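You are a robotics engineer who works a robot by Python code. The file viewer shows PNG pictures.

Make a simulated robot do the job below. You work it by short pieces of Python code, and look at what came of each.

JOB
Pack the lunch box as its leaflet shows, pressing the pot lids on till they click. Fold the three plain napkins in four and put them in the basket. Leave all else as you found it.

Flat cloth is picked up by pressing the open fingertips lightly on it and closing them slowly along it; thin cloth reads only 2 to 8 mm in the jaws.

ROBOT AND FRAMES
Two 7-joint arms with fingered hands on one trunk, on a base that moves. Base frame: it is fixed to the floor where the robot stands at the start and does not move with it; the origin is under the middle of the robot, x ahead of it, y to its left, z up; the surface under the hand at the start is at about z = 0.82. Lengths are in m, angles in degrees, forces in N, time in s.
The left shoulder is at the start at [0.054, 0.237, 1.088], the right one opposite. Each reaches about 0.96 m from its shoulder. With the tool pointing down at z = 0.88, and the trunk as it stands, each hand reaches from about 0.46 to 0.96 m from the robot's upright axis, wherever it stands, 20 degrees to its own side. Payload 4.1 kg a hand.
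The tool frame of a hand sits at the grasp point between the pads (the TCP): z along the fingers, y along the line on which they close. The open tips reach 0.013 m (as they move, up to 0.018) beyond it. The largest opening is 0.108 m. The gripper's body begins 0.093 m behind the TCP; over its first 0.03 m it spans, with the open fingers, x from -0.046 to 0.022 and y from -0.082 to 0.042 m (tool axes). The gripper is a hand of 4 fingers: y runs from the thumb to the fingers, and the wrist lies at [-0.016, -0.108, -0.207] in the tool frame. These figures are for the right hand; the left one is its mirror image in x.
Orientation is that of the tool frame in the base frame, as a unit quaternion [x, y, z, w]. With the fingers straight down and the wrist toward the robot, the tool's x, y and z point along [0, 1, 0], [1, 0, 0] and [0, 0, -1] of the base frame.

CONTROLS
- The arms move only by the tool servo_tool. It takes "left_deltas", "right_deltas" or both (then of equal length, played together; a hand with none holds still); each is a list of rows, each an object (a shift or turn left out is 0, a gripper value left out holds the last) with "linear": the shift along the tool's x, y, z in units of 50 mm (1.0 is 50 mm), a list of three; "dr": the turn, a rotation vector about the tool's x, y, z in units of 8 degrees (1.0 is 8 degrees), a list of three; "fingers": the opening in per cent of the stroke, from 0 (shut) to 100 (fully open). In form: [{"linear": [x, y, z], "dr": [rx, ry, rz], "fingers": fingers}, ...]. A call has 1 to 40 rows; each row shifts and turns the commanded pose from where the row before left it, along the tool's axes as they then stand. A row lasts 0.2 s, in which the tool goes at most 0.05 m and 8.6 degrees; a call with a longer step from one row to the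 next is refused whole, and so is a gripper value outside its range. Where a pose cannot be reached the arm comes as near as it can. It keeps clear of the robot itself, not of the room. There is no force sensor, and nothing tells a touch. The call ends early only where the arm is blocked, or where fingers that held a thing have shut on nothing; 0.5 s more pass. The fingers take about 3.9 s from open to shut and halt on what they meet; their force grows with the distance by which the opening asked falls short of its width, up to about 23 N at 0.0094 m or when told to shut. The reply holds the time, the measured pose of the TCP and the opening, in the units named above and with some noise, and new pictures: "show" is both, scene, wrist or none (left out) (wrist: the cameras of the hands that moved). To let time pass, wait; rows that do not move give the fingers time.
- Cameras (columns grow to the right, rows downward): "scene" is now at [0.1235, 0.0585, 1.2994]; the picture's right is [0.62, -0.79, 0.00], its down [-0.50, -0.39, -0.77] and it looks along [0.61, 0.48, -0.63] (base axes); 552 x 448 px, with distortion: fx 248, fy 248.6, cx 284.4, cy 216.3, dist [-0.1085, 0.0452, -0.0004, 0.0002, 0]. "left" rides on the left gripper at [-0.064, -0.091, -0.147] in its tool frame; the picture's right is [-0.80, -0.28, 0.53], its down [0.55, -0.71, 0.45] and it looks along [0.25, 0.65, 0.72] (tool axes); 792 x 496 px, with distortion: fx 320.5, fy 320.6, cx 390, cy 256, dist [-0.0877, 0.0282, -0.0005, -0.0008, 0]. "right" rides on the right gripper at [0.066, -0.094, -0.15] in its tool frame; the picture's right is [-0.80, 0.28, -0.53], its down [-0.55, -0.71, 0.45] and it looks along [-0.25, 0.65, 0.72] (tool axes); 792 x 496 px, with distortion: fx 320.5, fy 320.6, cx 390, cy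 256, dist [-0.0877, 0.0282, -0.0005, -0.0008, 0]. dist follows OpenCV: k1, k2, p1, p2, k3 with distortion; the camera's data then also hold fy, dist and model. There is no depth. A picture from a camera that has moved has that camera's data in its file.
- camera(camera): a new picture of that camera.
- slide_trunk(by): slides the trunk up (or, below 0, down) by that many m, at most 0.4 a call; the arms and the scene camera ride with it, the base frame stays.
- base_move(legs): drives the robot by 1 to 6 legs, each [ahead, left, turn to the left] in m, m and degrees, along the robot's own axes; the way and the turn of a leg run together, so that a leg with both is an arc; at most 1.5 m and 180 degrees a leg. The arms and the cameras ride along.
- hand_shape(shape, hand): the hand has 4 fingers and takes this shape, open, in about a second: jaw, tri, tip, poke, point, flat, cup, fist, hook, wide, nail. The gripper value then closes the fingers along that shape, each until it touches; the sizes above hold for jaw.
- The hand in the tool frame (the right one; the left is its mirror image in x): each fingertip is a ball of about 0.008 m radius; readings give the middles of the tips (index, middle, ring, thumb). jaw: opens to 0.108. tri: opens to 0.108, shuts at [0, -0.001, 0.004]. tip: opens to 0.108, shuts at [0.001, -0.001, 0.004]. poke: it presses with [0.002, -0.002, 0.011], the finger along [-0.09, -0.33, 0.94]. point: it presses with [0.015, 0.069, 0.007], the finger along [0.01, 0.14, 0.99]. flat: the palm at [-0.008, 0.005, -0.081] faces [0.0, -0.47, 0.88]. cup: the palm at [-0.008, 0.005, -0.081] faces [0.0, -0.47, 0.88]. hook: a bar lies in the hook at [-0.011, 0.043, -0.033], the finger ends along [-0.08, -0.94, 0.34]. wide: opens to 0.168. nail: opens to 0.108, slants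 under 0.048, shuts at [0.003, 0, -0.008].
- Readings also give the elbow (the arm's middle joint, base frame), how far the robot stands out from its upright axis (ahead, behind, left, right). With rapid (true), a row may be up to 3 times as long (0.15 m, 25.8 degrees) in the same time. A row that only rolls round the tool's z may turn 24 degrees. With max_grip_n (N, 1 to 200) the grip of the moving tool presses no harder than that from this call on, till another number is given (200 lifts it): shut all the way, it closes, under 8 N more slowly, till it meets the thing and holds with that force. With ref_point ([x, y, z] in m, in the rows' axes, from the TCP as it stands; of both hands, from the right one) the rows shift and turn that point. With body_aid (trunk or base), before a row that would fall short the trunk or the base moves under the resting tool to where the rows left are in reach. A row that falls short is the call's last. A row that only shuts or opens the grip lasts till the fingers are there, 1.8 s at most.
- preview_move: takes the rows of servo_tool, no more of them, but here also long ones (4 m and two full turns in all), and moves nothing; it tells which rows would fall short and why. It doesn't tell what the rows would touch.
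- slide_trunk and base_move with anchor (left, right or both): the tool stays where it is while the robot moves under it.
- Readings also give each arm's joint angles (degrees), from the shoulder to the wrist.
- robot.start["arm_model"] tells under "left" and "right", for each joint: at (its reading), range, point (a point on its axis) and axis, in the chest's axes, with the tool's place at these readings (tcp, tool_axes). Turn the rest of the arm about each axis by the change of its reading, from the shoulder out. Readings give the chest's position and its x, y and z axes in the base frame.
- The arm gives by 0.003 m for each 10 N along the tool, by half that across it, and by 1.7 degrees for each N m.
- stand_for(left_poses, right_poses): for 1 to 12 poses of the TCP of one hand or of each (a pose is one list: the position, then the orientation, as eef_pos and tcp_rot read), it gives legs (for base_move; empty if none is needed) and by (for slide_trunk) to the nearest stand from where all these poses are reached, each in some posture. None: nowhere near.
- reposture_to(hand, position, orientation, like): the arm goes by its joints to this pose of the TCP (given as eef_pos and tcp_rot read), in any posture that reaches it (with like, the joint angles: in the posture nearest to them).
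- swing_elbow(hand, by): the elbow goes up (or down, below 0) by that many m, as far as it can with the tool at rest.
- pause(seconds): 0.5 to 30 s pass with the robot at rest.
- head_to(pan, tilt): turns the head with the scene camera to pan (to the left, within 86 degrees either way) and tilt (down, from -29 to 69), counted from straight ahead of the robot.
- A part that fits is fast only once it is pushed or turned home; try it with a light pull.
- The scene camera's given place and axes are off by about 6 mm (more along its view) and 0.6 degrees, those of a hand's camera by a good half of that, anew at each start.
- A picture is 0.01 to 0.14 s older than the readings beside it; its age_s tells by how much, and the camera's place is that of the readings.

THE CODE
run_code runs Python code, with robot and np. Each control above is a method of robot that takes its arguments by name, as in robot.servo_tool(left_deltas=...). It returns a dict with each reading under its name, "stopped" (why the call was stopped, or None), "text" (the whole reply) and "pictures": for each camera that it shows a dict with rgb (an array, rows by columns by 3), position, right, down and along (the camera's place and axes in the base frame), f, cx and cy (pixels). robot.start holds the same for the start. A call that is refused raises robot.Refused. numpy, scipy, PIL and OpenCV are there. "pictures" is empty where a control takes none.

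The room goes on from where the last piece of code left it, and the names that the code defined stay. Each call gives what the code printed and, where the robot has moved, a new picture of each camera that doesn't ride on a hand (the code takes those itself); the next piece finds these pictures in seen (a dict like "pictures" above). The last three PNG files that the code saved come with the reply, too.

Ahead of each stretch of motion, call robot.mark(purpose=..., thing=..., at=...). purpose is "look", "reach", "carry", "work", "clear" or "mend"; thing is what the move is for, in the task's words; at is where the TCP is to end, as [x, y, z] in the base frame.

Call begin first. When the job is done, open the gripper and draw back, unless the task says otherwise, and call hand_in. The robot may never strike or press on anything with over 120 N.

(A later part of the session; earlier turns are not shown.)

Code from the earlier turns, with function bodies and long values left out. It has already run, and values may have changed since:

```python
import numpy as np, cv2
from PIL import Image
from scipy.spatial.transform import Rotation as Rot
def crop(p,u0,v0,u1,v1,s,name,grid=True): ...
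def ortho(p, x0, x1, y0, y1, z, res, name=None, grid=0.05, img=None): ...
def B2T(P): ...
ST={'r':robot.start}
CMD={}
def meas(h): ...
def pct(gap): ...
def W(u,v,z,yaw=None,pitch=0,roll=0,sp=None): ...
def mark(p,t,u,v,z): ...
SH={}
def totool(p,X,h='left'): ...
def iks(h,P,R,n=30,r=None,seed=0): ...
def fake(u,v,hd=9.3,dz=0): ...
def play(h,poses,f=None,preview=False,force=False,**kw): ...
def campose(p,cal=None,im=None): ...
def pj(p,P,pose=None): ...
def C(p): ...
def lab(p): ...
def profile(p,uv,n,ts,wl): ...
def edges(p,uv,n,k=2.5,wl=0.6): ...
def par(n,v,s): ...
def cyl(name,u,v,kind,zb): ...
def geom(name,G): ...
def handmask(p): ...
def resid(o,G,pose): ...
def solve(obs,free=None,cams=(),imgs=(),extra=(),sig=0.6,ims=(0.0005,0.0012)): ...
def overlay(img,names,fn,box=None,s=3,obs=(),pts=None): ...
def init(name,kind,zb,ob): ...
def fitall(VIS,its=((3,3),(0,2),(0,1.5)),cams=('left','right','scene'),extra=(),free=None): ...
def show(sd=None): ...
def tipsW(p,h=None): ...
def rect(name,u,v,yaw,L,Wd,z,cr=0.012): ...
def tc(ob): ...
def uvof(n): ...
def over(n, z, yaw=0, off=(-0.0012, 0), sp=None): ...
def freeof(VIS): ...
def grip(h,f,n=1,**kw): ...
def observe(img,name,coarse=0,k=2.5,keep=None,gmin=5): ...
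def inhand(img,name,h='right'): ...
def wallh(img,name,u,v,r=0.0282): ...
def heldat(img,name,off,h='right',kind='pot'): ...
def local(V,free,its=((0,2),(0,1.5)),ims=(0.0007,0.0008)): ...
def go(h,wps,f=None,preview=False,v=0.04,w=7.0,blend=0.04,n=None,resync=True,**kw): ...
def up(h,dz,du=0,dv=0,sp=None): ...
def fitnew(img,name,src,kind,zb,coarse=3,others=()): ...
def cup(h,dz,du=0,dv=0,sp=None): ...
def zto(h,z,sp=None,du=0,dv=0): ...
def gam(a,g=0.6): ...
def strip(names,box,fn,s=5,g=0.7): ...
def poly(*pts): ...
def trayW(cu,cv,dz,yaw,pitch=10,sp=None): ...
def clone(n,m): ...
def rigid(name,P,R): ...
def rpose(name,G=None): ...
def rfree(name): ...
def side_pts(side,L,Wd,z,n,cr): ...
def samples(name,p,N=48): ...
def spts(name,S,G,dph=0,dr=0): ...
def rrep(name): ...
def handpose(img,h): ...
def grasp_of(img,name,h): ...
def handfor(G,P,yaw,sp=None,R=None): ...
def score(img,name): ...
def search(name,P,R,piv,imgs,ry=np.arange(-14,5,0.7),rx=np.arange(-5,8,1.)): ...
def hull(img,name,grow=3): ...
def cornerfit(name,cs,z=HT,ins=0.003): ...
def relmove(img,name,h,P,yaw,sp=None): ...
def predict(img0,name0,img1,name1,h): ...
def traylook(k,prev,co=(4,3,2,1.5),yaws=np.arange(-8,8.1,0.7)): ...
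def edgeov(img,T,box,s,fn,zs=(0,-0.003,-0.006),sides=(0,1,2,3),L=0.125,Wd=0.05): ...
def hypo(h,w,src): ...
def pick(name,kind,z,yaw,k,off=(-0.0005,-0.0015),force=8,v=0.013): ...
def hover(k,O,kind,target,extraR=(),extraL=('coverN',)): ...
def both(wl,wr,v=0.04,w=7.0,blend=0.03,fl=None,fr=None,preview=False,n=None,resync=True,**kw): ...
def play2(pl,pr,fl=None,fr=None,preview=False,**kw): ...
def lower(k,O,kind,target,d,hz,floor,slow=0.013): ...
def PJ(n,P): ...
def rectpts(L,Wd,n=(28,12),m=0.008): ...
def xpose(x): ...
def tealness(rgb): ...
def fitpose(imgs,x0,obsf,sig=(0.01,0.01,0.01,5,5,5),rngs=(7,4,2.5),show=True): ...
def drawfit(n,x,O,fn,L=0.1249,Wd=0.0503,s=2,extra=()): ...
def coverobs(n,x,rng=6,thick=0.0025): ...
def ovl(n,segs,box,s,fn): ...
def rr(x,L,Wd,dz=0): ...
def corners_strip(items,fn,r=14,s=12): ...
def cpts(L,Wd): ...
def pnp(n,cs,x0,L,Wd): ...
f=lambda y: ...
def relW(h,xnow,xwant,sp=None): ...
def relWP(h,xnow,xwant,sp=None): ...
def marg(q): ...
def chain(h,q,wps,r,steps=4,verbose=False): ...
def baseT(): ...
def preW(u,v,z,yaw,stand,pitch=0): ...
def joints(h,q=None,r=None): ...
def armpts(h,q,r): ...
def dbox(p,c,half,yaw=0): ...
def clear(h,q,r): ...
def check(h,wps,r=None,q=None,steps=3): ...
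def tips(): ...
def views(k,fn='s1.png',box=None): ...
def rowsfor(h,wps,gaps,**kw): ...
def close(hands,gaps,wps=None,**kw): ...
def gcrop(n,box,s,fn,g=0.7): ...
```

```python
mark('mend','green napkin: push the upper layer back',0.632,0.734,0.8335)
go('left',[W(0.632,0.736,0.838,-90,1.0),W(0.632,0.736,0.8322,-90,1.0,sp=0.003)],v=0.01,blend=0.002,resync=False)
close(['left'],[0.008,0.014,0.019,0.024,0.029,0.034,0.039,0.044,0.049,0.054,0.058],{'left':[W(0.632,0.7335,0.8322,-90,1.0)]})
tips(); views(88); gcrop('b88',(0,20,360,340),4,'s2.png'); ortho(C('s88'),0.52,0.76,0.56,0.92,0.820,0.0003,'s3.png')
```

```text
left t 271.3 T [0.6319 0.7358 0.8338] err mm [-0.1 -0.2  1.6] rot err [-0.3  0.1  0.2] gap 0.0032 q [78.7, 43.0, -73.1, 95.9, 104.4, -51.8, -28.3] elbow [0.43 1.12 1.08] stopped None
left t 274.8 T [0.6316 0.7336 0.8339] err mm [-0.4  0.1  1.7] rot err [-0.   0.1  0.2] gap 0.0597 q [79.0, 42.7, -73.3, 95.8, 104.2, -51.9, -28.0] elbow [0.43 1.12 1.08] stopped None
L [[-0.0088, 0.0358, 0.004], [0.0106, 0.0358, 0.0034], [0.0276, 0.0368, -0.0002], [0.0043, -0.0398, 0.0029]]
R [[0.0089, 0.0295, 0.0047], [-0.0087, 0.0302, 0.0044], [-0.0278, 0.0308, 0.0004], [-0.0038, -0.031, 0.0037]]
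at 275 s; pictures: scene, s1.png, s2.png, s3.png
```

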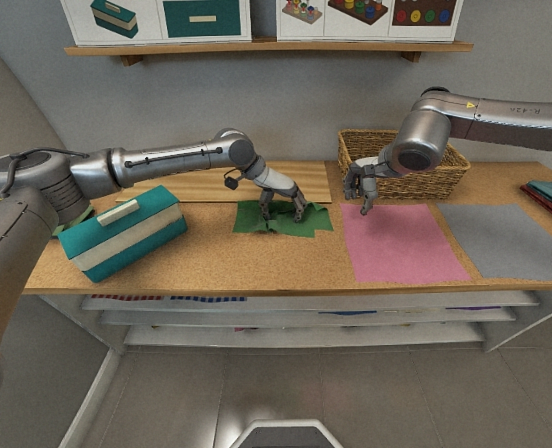

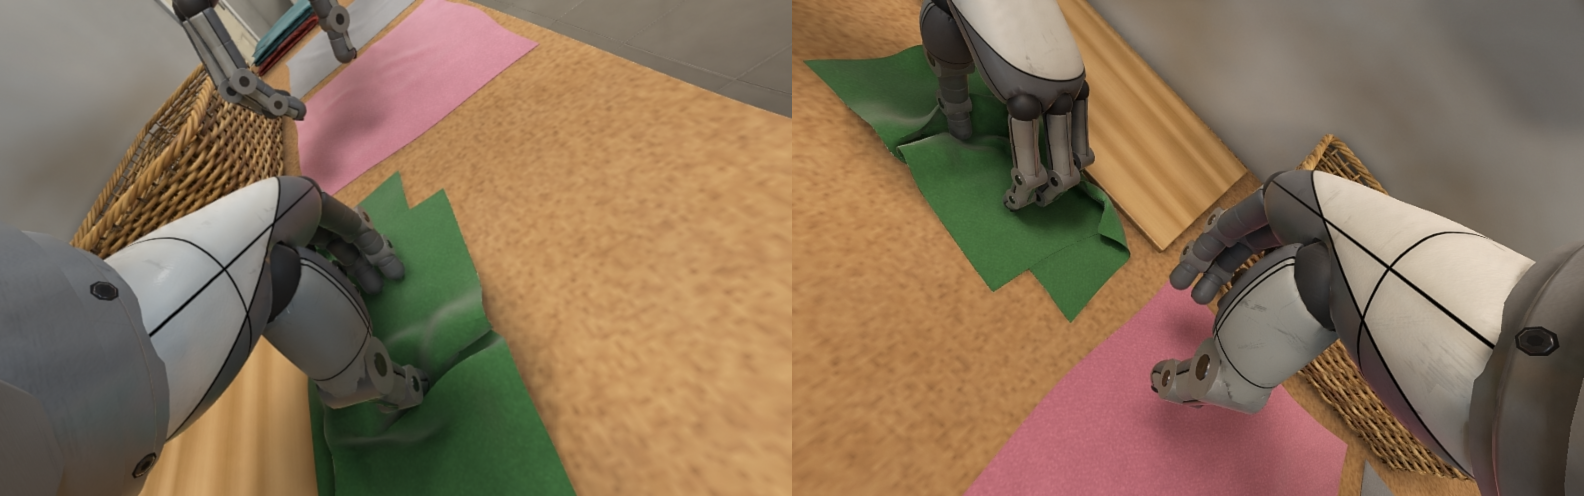

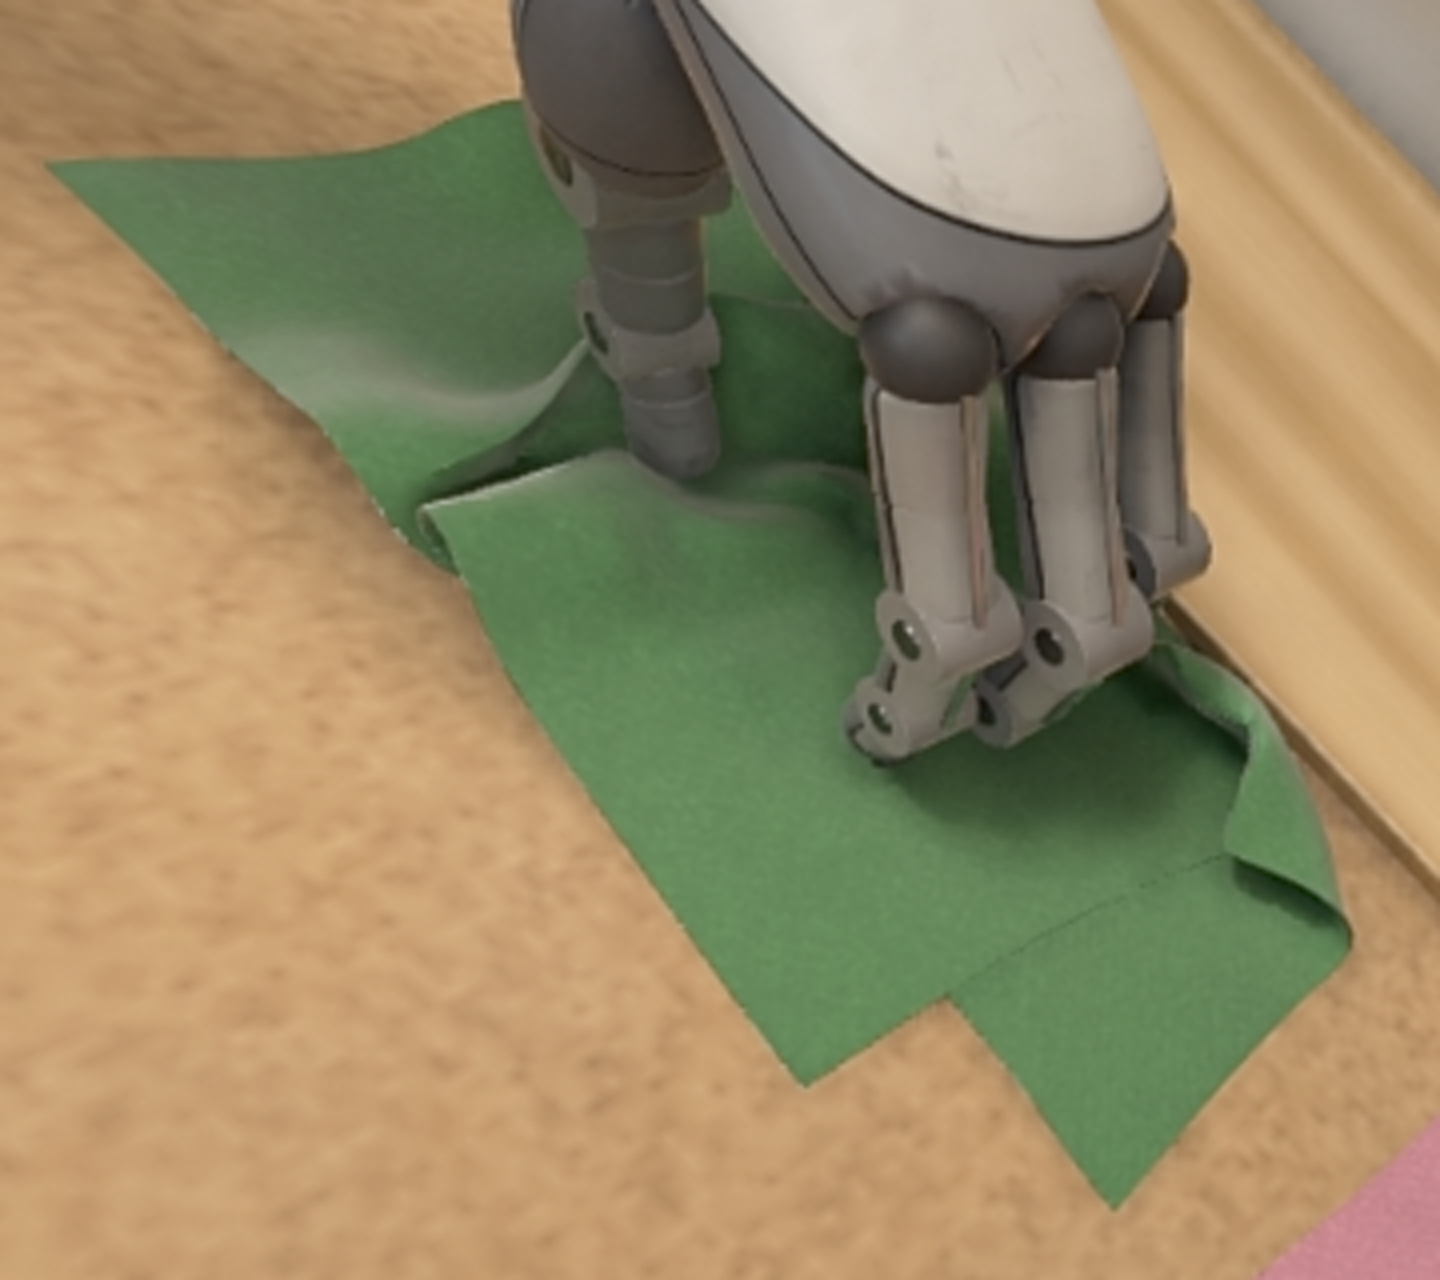

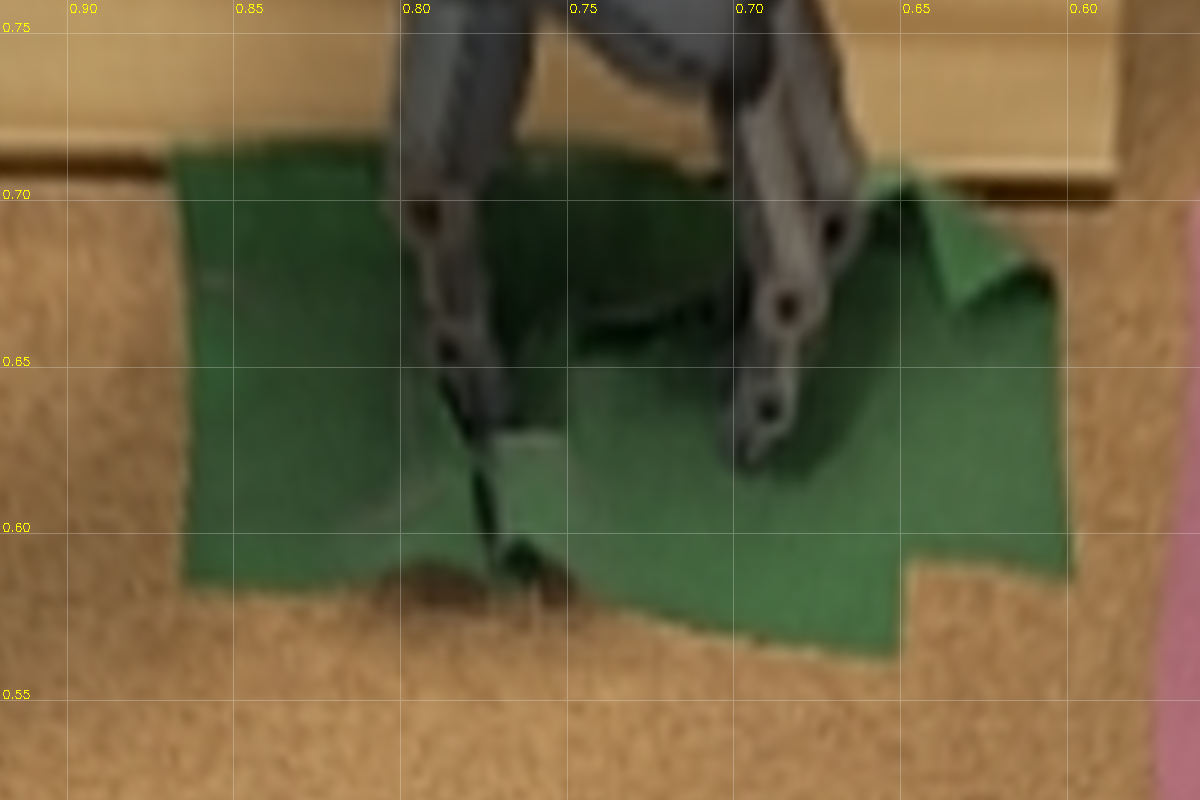

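```python
mark('mend','green napkin: smooth the upper layer',0.615,0.66,0.8335)
go('left',[W(0.632,0.7336,0.848,-90,-2),W(0.614,0.705,0.848,-90,-6),W(0.612,0.703,0.8385,-90,-6,sp=0.006),W(0.612,0.703,0.8355,-90,-6,sp=0.003)],v=0.015,blend=0.004,resync=False)
go('left',[cup('left',0,0.001,-0.02)],v=0.006,resync=False)
tips(); views(89); gcrop('b89',(0,20,360,340),4,'s2.png'); ortho(C('s89'),0.52,0.76,0.56,0.92,0.820,0.0003,'s3.png')
```

```text
left t 276.4 T [0.6116 0.703  0.8376] err mm [-0.4 -0.   2.1] rot err [-0.4  0.3  0.1] gap 0.0579 q [84.0, 38.7, -77.8, 97.5, 99.7, -53.9, -18.4] elbow [0.45 1.08 1.1 ] stopped None
left t 277.9 T [0.6125 0.6836 0.8377] err mm [-0.5  0.6  2.2] rot err [-0.4  0.3  0.3] gap 0.0583 q [84.5, 36.1, -77.7, 95.7, 99.0, -54.0, -17.4] elbow [0.45 1.07 1.1 ] stopped None
L [[-0.0082, 0.0353, 0.0039], [0.0099, 0.037, 0.0036], [0.0276, 0.0368, -0.0002], [0.0042, -0.037, 0.0034]]
R [[0.0089, 0.0295, 0.0047], [-0.0087, 0.0302, 0.0044], [-0.0278, 0.0308, 0.0004], [-0.0038, -0.031, 0.0037]]
at 278 s; pictures: scene, s1.png, s2.png, s3.png
```

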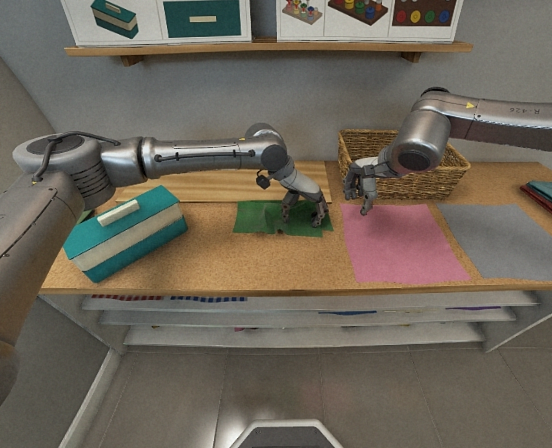

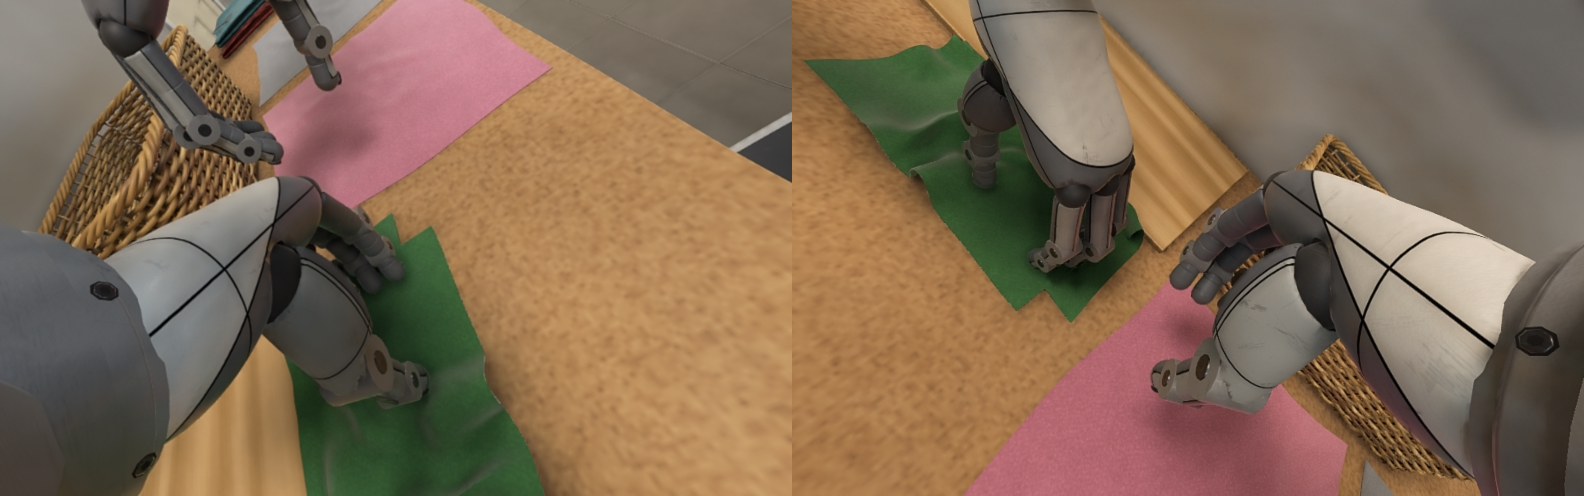

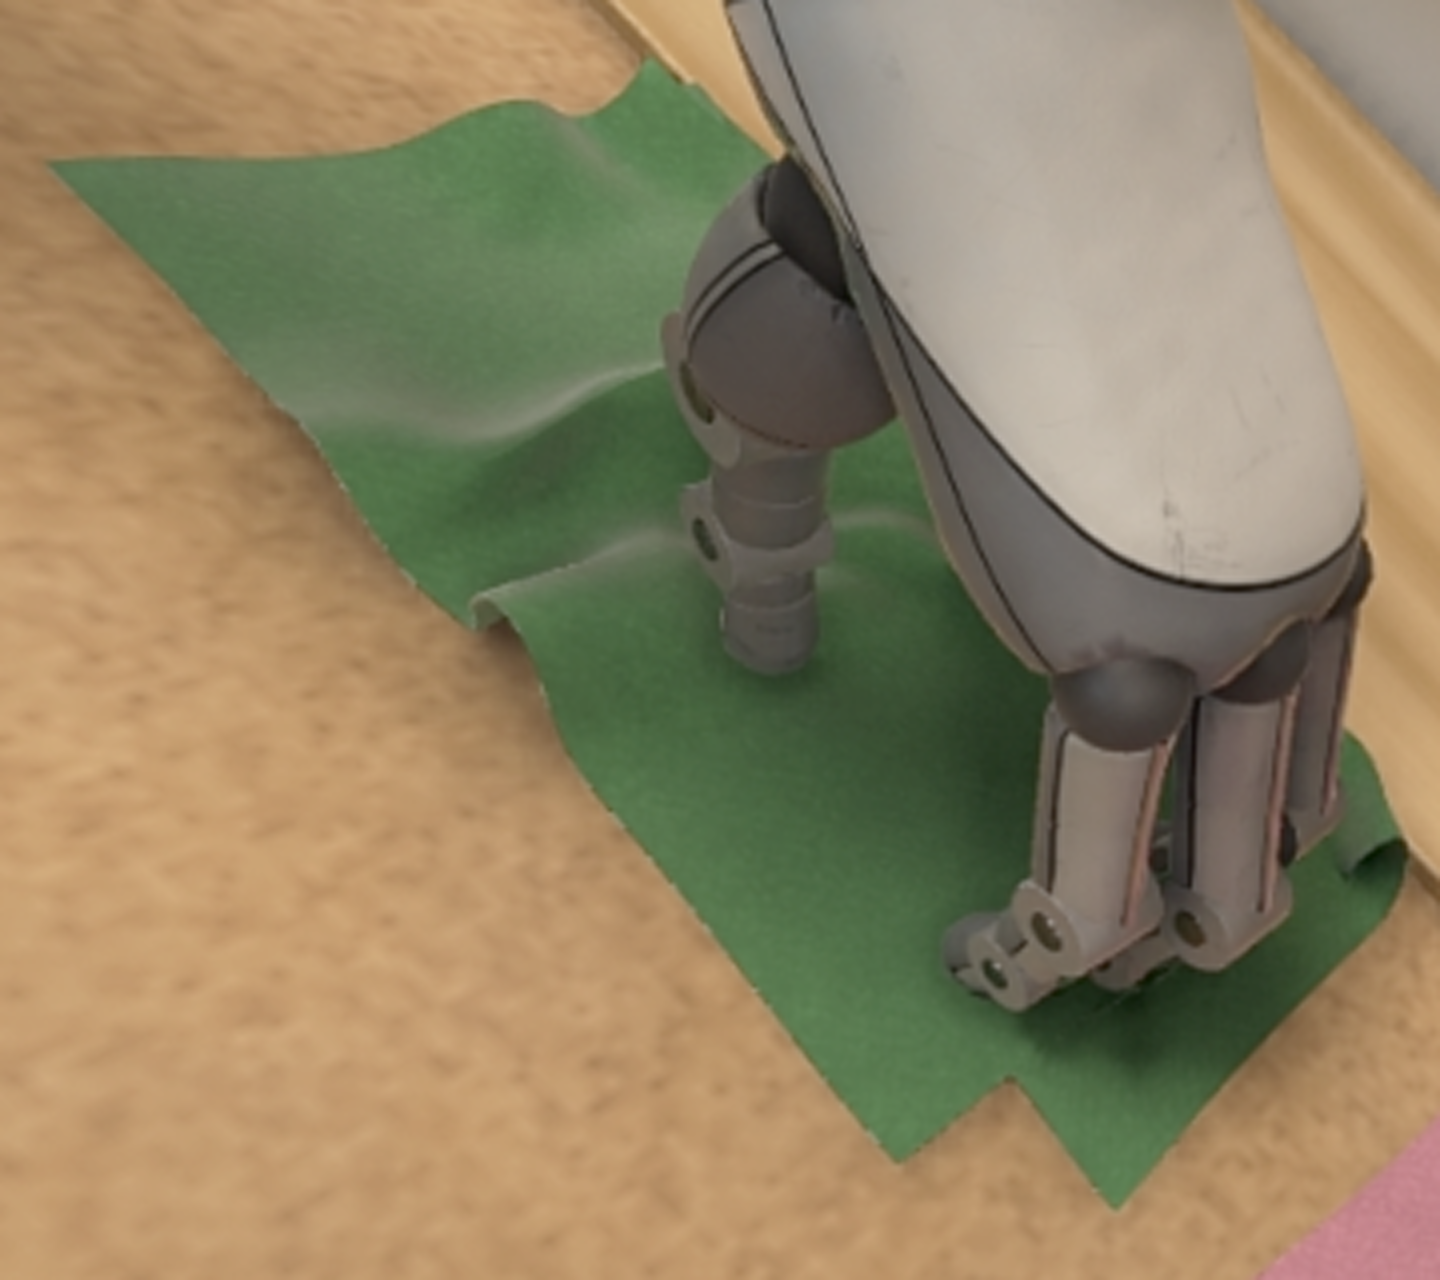

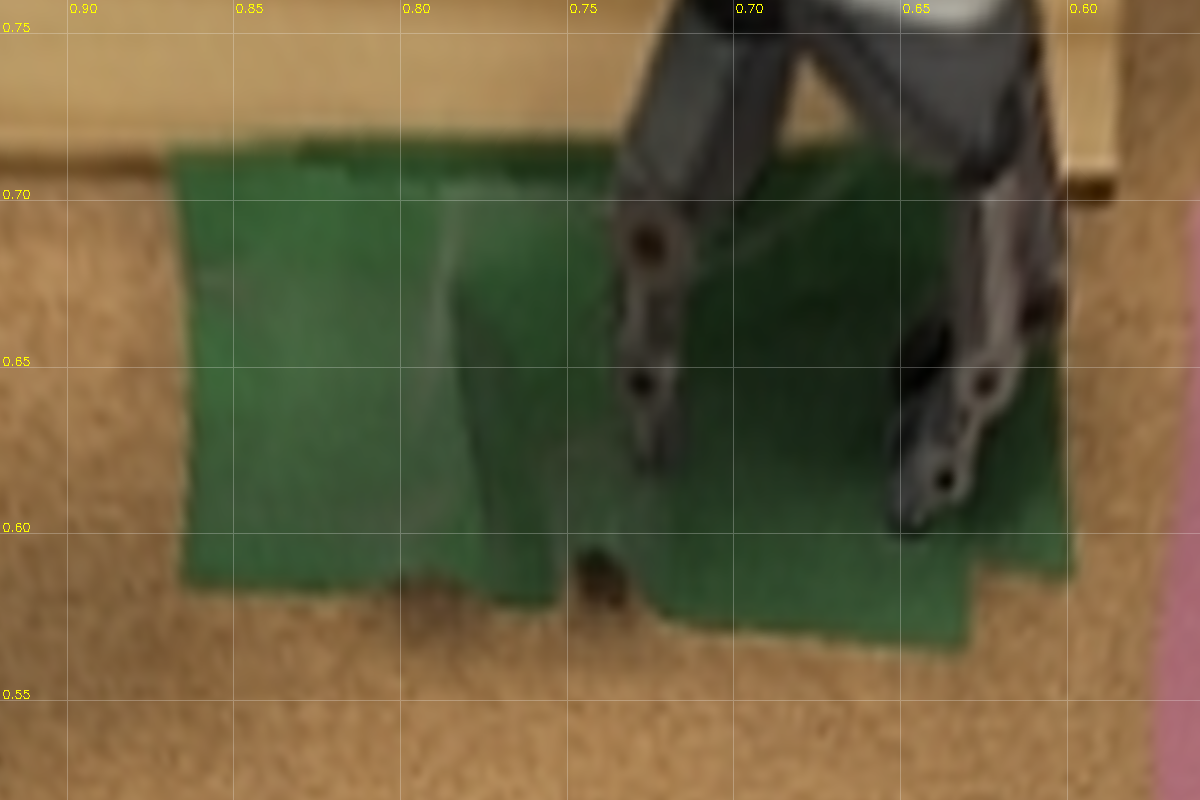

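```python
go('left',[cup('left',0,0.004,-0.023)],v=0.008,resync=False)
tips(); views(90); gcrop('b90',(0,20,380,340),4,'s2.png'); ortho(C('s90'),0.52,0.76,0.56,0.92,0.820,0.0003,'s3.png')
```

```text
left t 279.2 T [0.6166 0.6602 0.8378] err mm [-0.4  0.2  2.3] rot err [-0.4  0.4  0.1] gap 0.0581 q [85.9, 32.9, -78.4, 92.5, 99.6, -53.6, -17.3] elbow [0.46 1.04 1.1 ] stopped None
L [[-0.0079, 0.0372, 0.0042], [0.0096, 0.0353, 0.0042], [0.0276, 0.0368, -0.0002], [0.0042, -0.037, 0.0034]]
R [[0.0089, 0.0295, 0.0047], [-0.0087, 0.0302, 0.0044], [-0.0278, 0.0308, 0.0004], [-0.0038, -0.031, 0.0037]]
at 279 s; pictures: scene, s1.png, s2.png, s3.png
```

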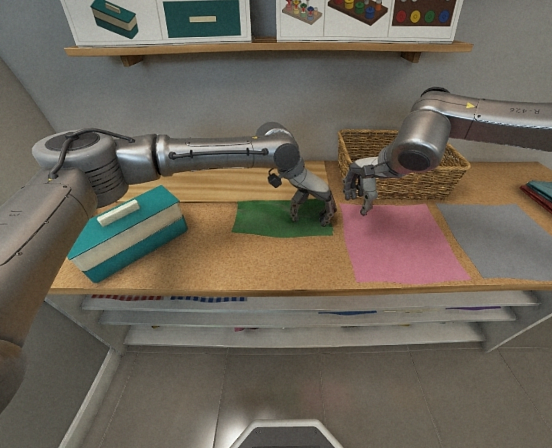

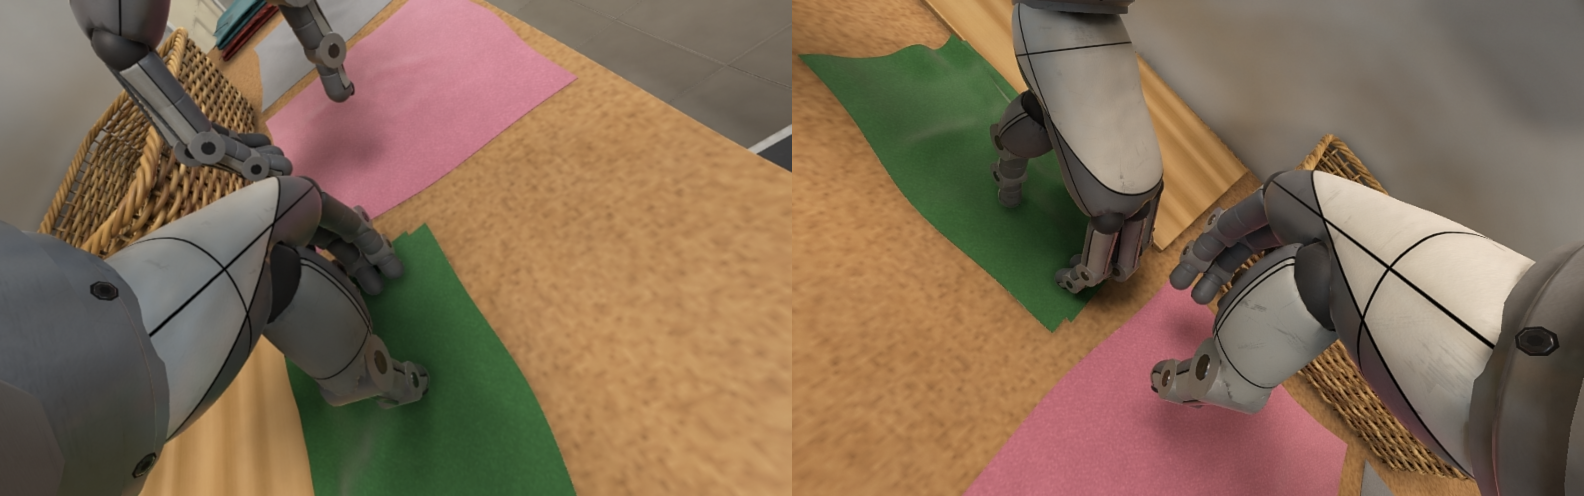

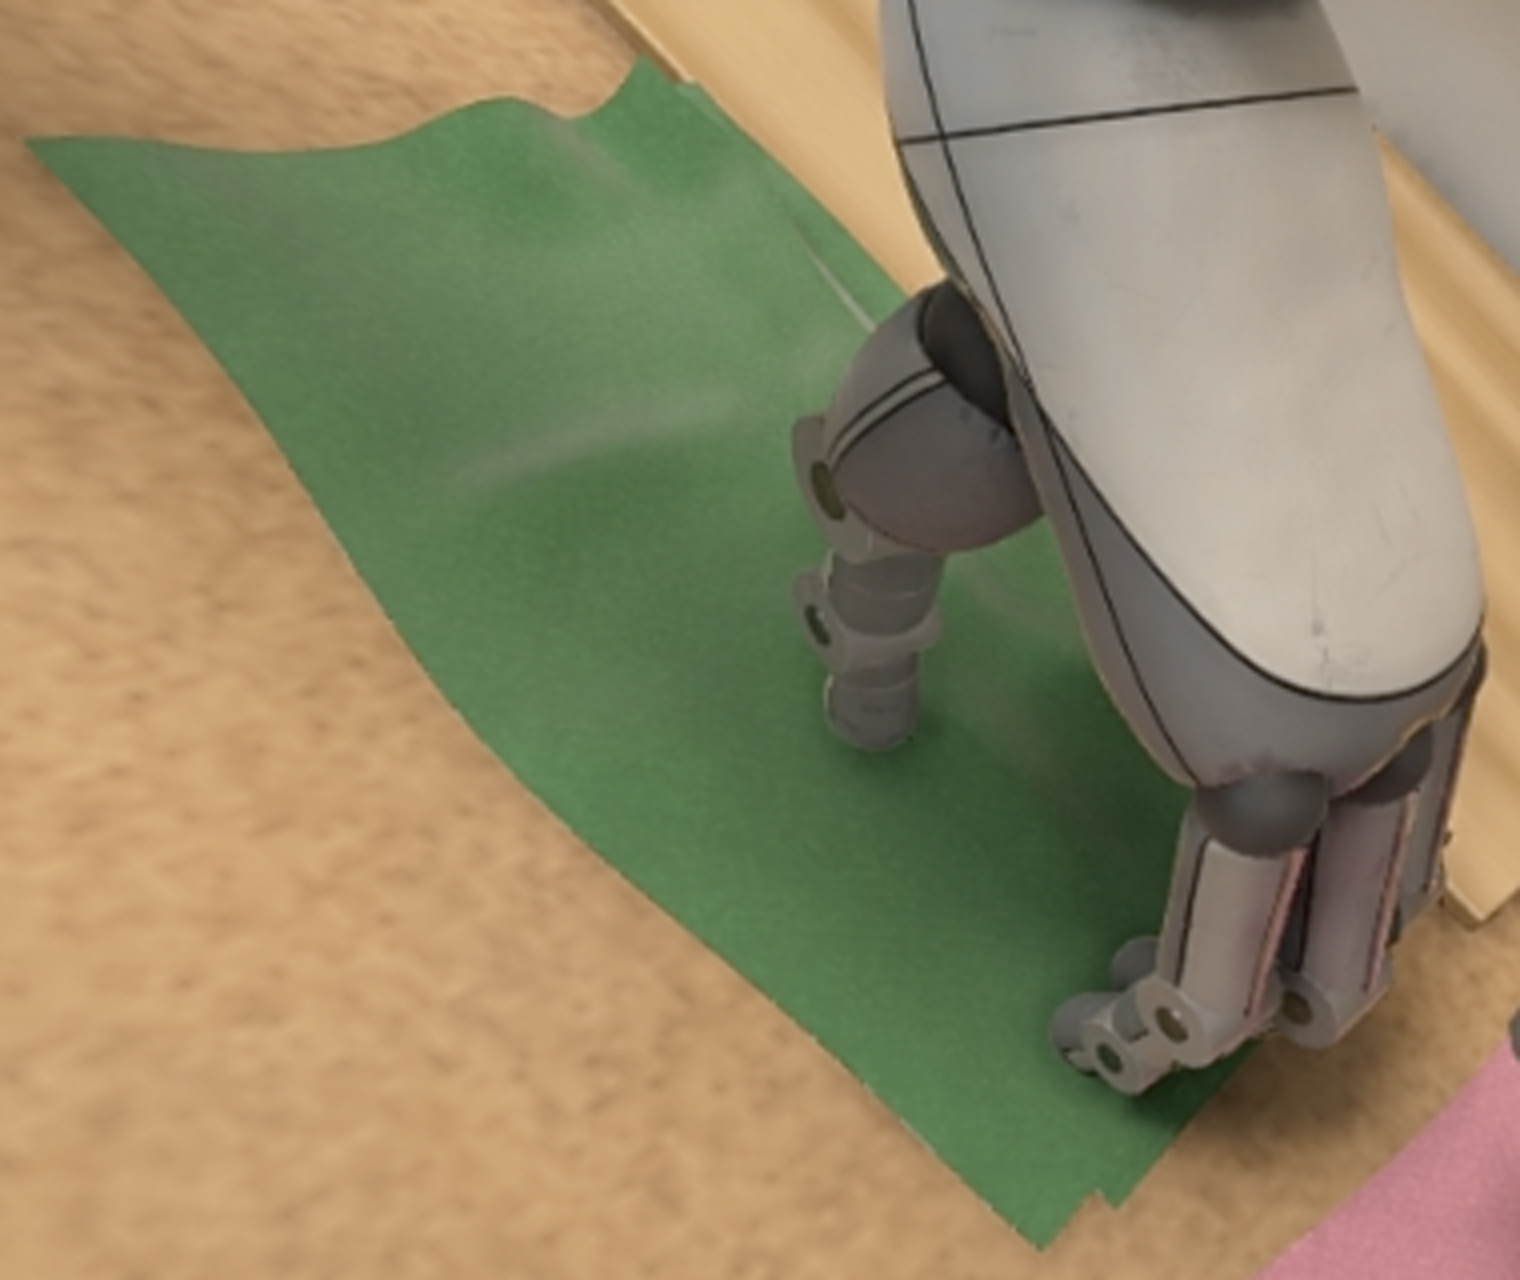

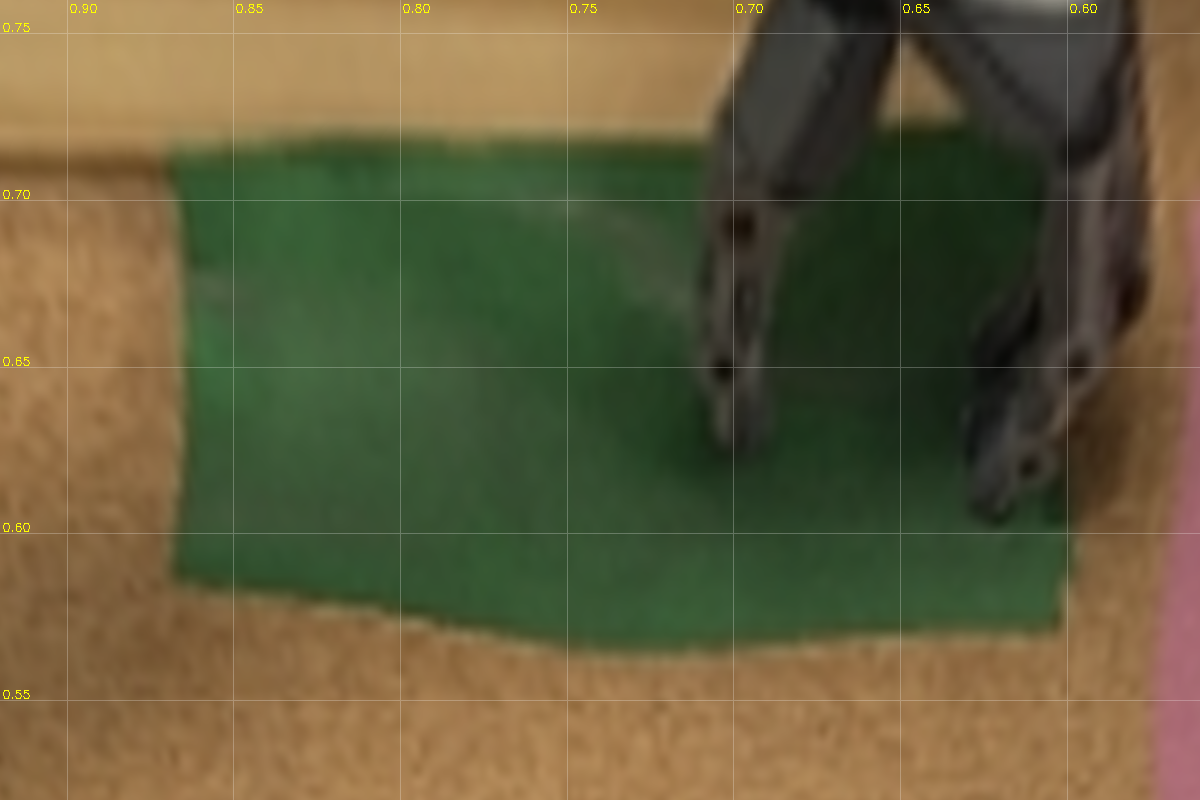

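```python
def avgpose(h,n=12):
    Ps_=[];Rs=[]
    for i in range(n):
        r=robot.camera(camera='scene'); Ps_.append(r[h+'_eef_pos']); Rs.append(r[h+'_tcp_rot'])
    P=np.mean(Ps_,0); R=Rot.from_quat(Rs).mean(); Pc,Rc=CMD[h]
    e=np.degrees((Rc.inv()*R).as_rotvec())
    return B2T(P).round(4), round((P-Pc)[2]*1000,2), e.round(2), np.std(Ps_,0).round(5)
def tipsT(h):
    P,R=meas(h); return np.array([B2T(P+R.apply(t)) for t in ST['r'][h+'_fingertips']]).round(4)
mark('reach','green napkin',0.569,0.744,0.845)
wl=[up('left',0.025,sp=0.015),W(0.68,0.74,0.91,-90),W(0.725,0.80,0.92,-90)]
wr=[W(0.56,0.58,0.905,5),W(0.555,0.70,0.885,-25),W(0.569,0.744,0.865,-30,1),W(0.569,0.744,0.846,-30,1,sp=0.015)]
check('right',wr)
both(wl,wr,fl=pct(0.04),fr=pct(0.04),blend=0.015)
print(avgpose('right')); print(tipsT('right'))
views(91); ortho(C('s91'),0.52,0.76,0.56,0.92,0.820,0.0003,'s3.png')
```

```text
right [0.56  0.58  0.905] marg 26 err 0.0 elbow [0.36 0.24 1.17] {}
right [0.555 0.7   0.885] marg 16 err 0.0 elbow [0.46 0.4  1.15] {}
right [0.569 0.744 0.865] marg 14 err 0.0 elbow [0.47 0.46 1.14] {}
right [0.569 0.744 0.846] marg 15 err 0.0 elbow [0.47 0.46 1.13] {}
left t 282.3 T [0.7247 0.8008 0.92  ] err mm [-0.3  0.8  0. ] rot err [ 0.1 -0.3  0.1] gap 0.0413 q [84.7, 40.4, -65.4, 71.3, 114.9, -69.6, -45.7] elbow [0.44 1.09 1.12] stopped None
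right t 282.3 T [0.5693 0.744  0.8463] err mm [ 0.3 -0.   0.3] rot err [0.2 0.1 0. ] gap 0.0403 q [91.5, 28.7, -80.5, 97.7, -120.2, 99.7, -63.7] elbow [0.46 0.46 1.13] stopped None
Traceback (most recent call last):
  File "code139", line 15, in <module>
    print(avgpose('right')); print(tipsT('right'))
          ~~~~~~~^^^^^^^^^
  File "code139", line 4, in avgpose
    r=robot.camera(camera='scene'); Ps_.append(r[h+'_eef_pos']); Rs.append(r[h+'_tcp_rot'])
                                               ~^^^^^^^^^^^^^^
KeyError: 'right_eef_pos'
at 282 s; pictures: scene
```

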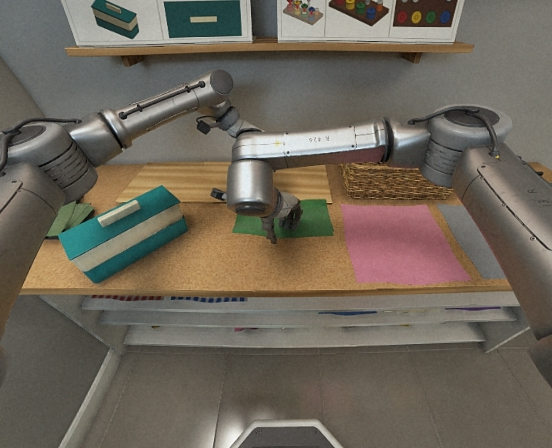

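```python
print(tipsT('right'))
views(91); ortho(C('s91'),0.52,0.76,0.56,0.92,0.820,0.0003,'s3.png')
r=robot.camera(camera='right'); print(r.keys(), r['pictures']['right'].keys())
```

```text
[[0.5972 0.7383 0.8423]
 [0.5893 0.7218 0.8432]
 [0.5805 0.7057 0.8467]
 [0.5446 0.7564 0.8425]]
dict_keys(['stopped', 'text', 'taken', 'pictures']) dict_keys(['position', 'right', 'down', 'along', 'f', 'cx', 'cy', 'fy', 'dist', 'model', 'age_s', 'rgb'])
at 282 s; pictures: s1.png, s3.png
```

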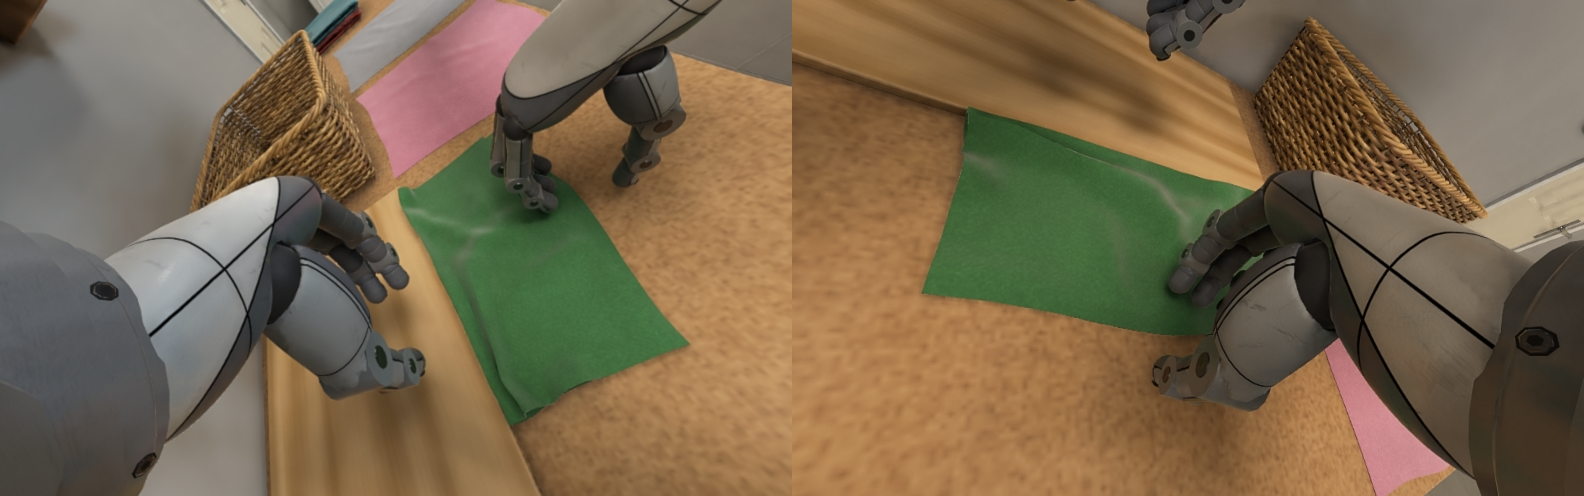

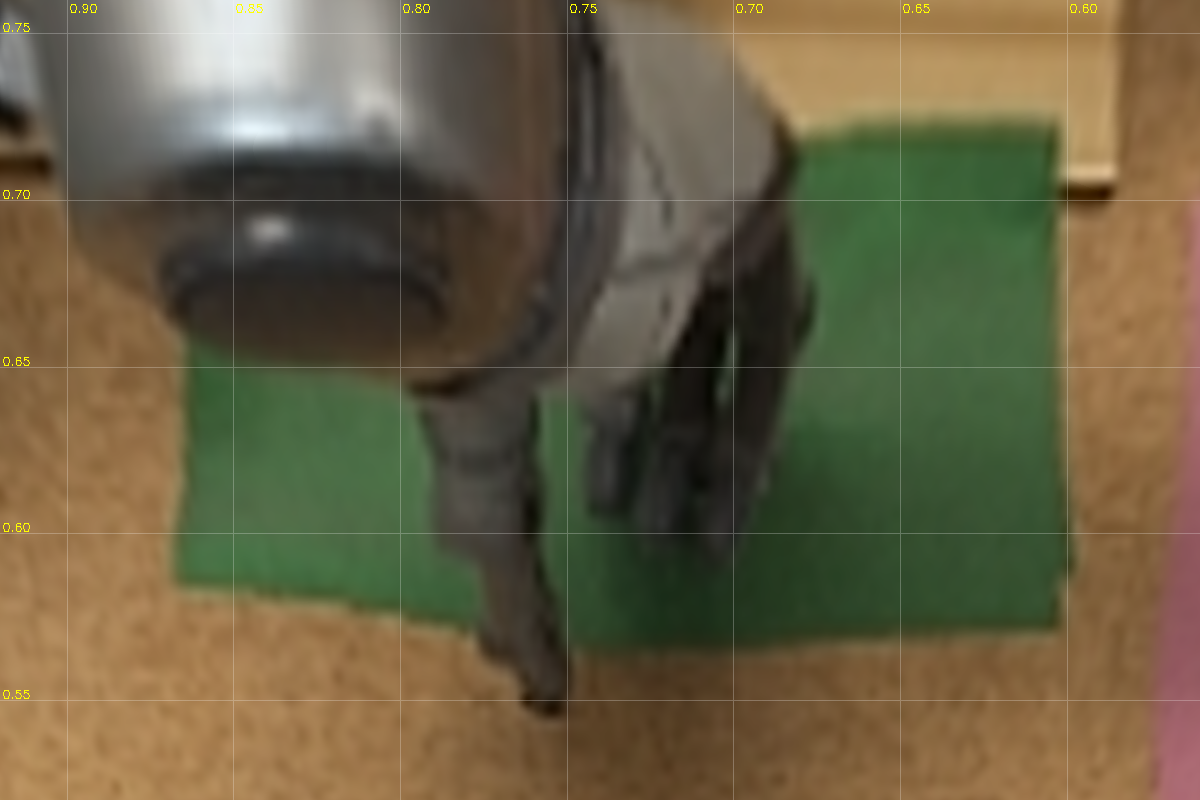

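```python
mark('work','green napkin: bare the lower edge',0.603,0.746,0.8335)
go('right',[W(0.569,0.746,0.838,-30,-0.5),W(0.569,0.746,0.8322,-30,-0.5,sp=0.003)],v=0.006,blend=0.002)
go('right',[cup('right',0,0.034,0)],v=0.007,resync=False)
print(tipsT('right'))
views(92); gcrop('a92',(380,100,720,440),4,'s2.png'); ortho(C('s92'),0.52,0.76,0.56,0.92,0.820,0.0003,'s3.png')
```

```text
right t 283.9 T [0.5693 0.7461 0.8334] err mm [0.3 0.1 1.2] rot err [-0.2 -0.2  0.1] gap 0.0404 q [90.5, 28.1, -80.9, 96.7, -120.4, 98.6, -64.0] elbow [0.46 0.46 1.12] stopped None
right t 285.6 T [0.6022 0.7464 0.8337] err mm [-0.8  0.4  1.5] rot err [-0.3 -0.1  0.1] gap 0.0394 q [90.6, 27.8, -81.1, 90.6, -120.8, 95.6, -68.9] elbow [0.47 0.46 1.12] stopped None
[[0.6296 0.7394 0.829 ]
 [0.6213 0.725  0.829 ]
 [0.6134 0.7081 0.8338]
 [0.5774 0.7588 0.8304]]
at 286 s; pictures: scene, s1.png, s2.png, s3.png
```

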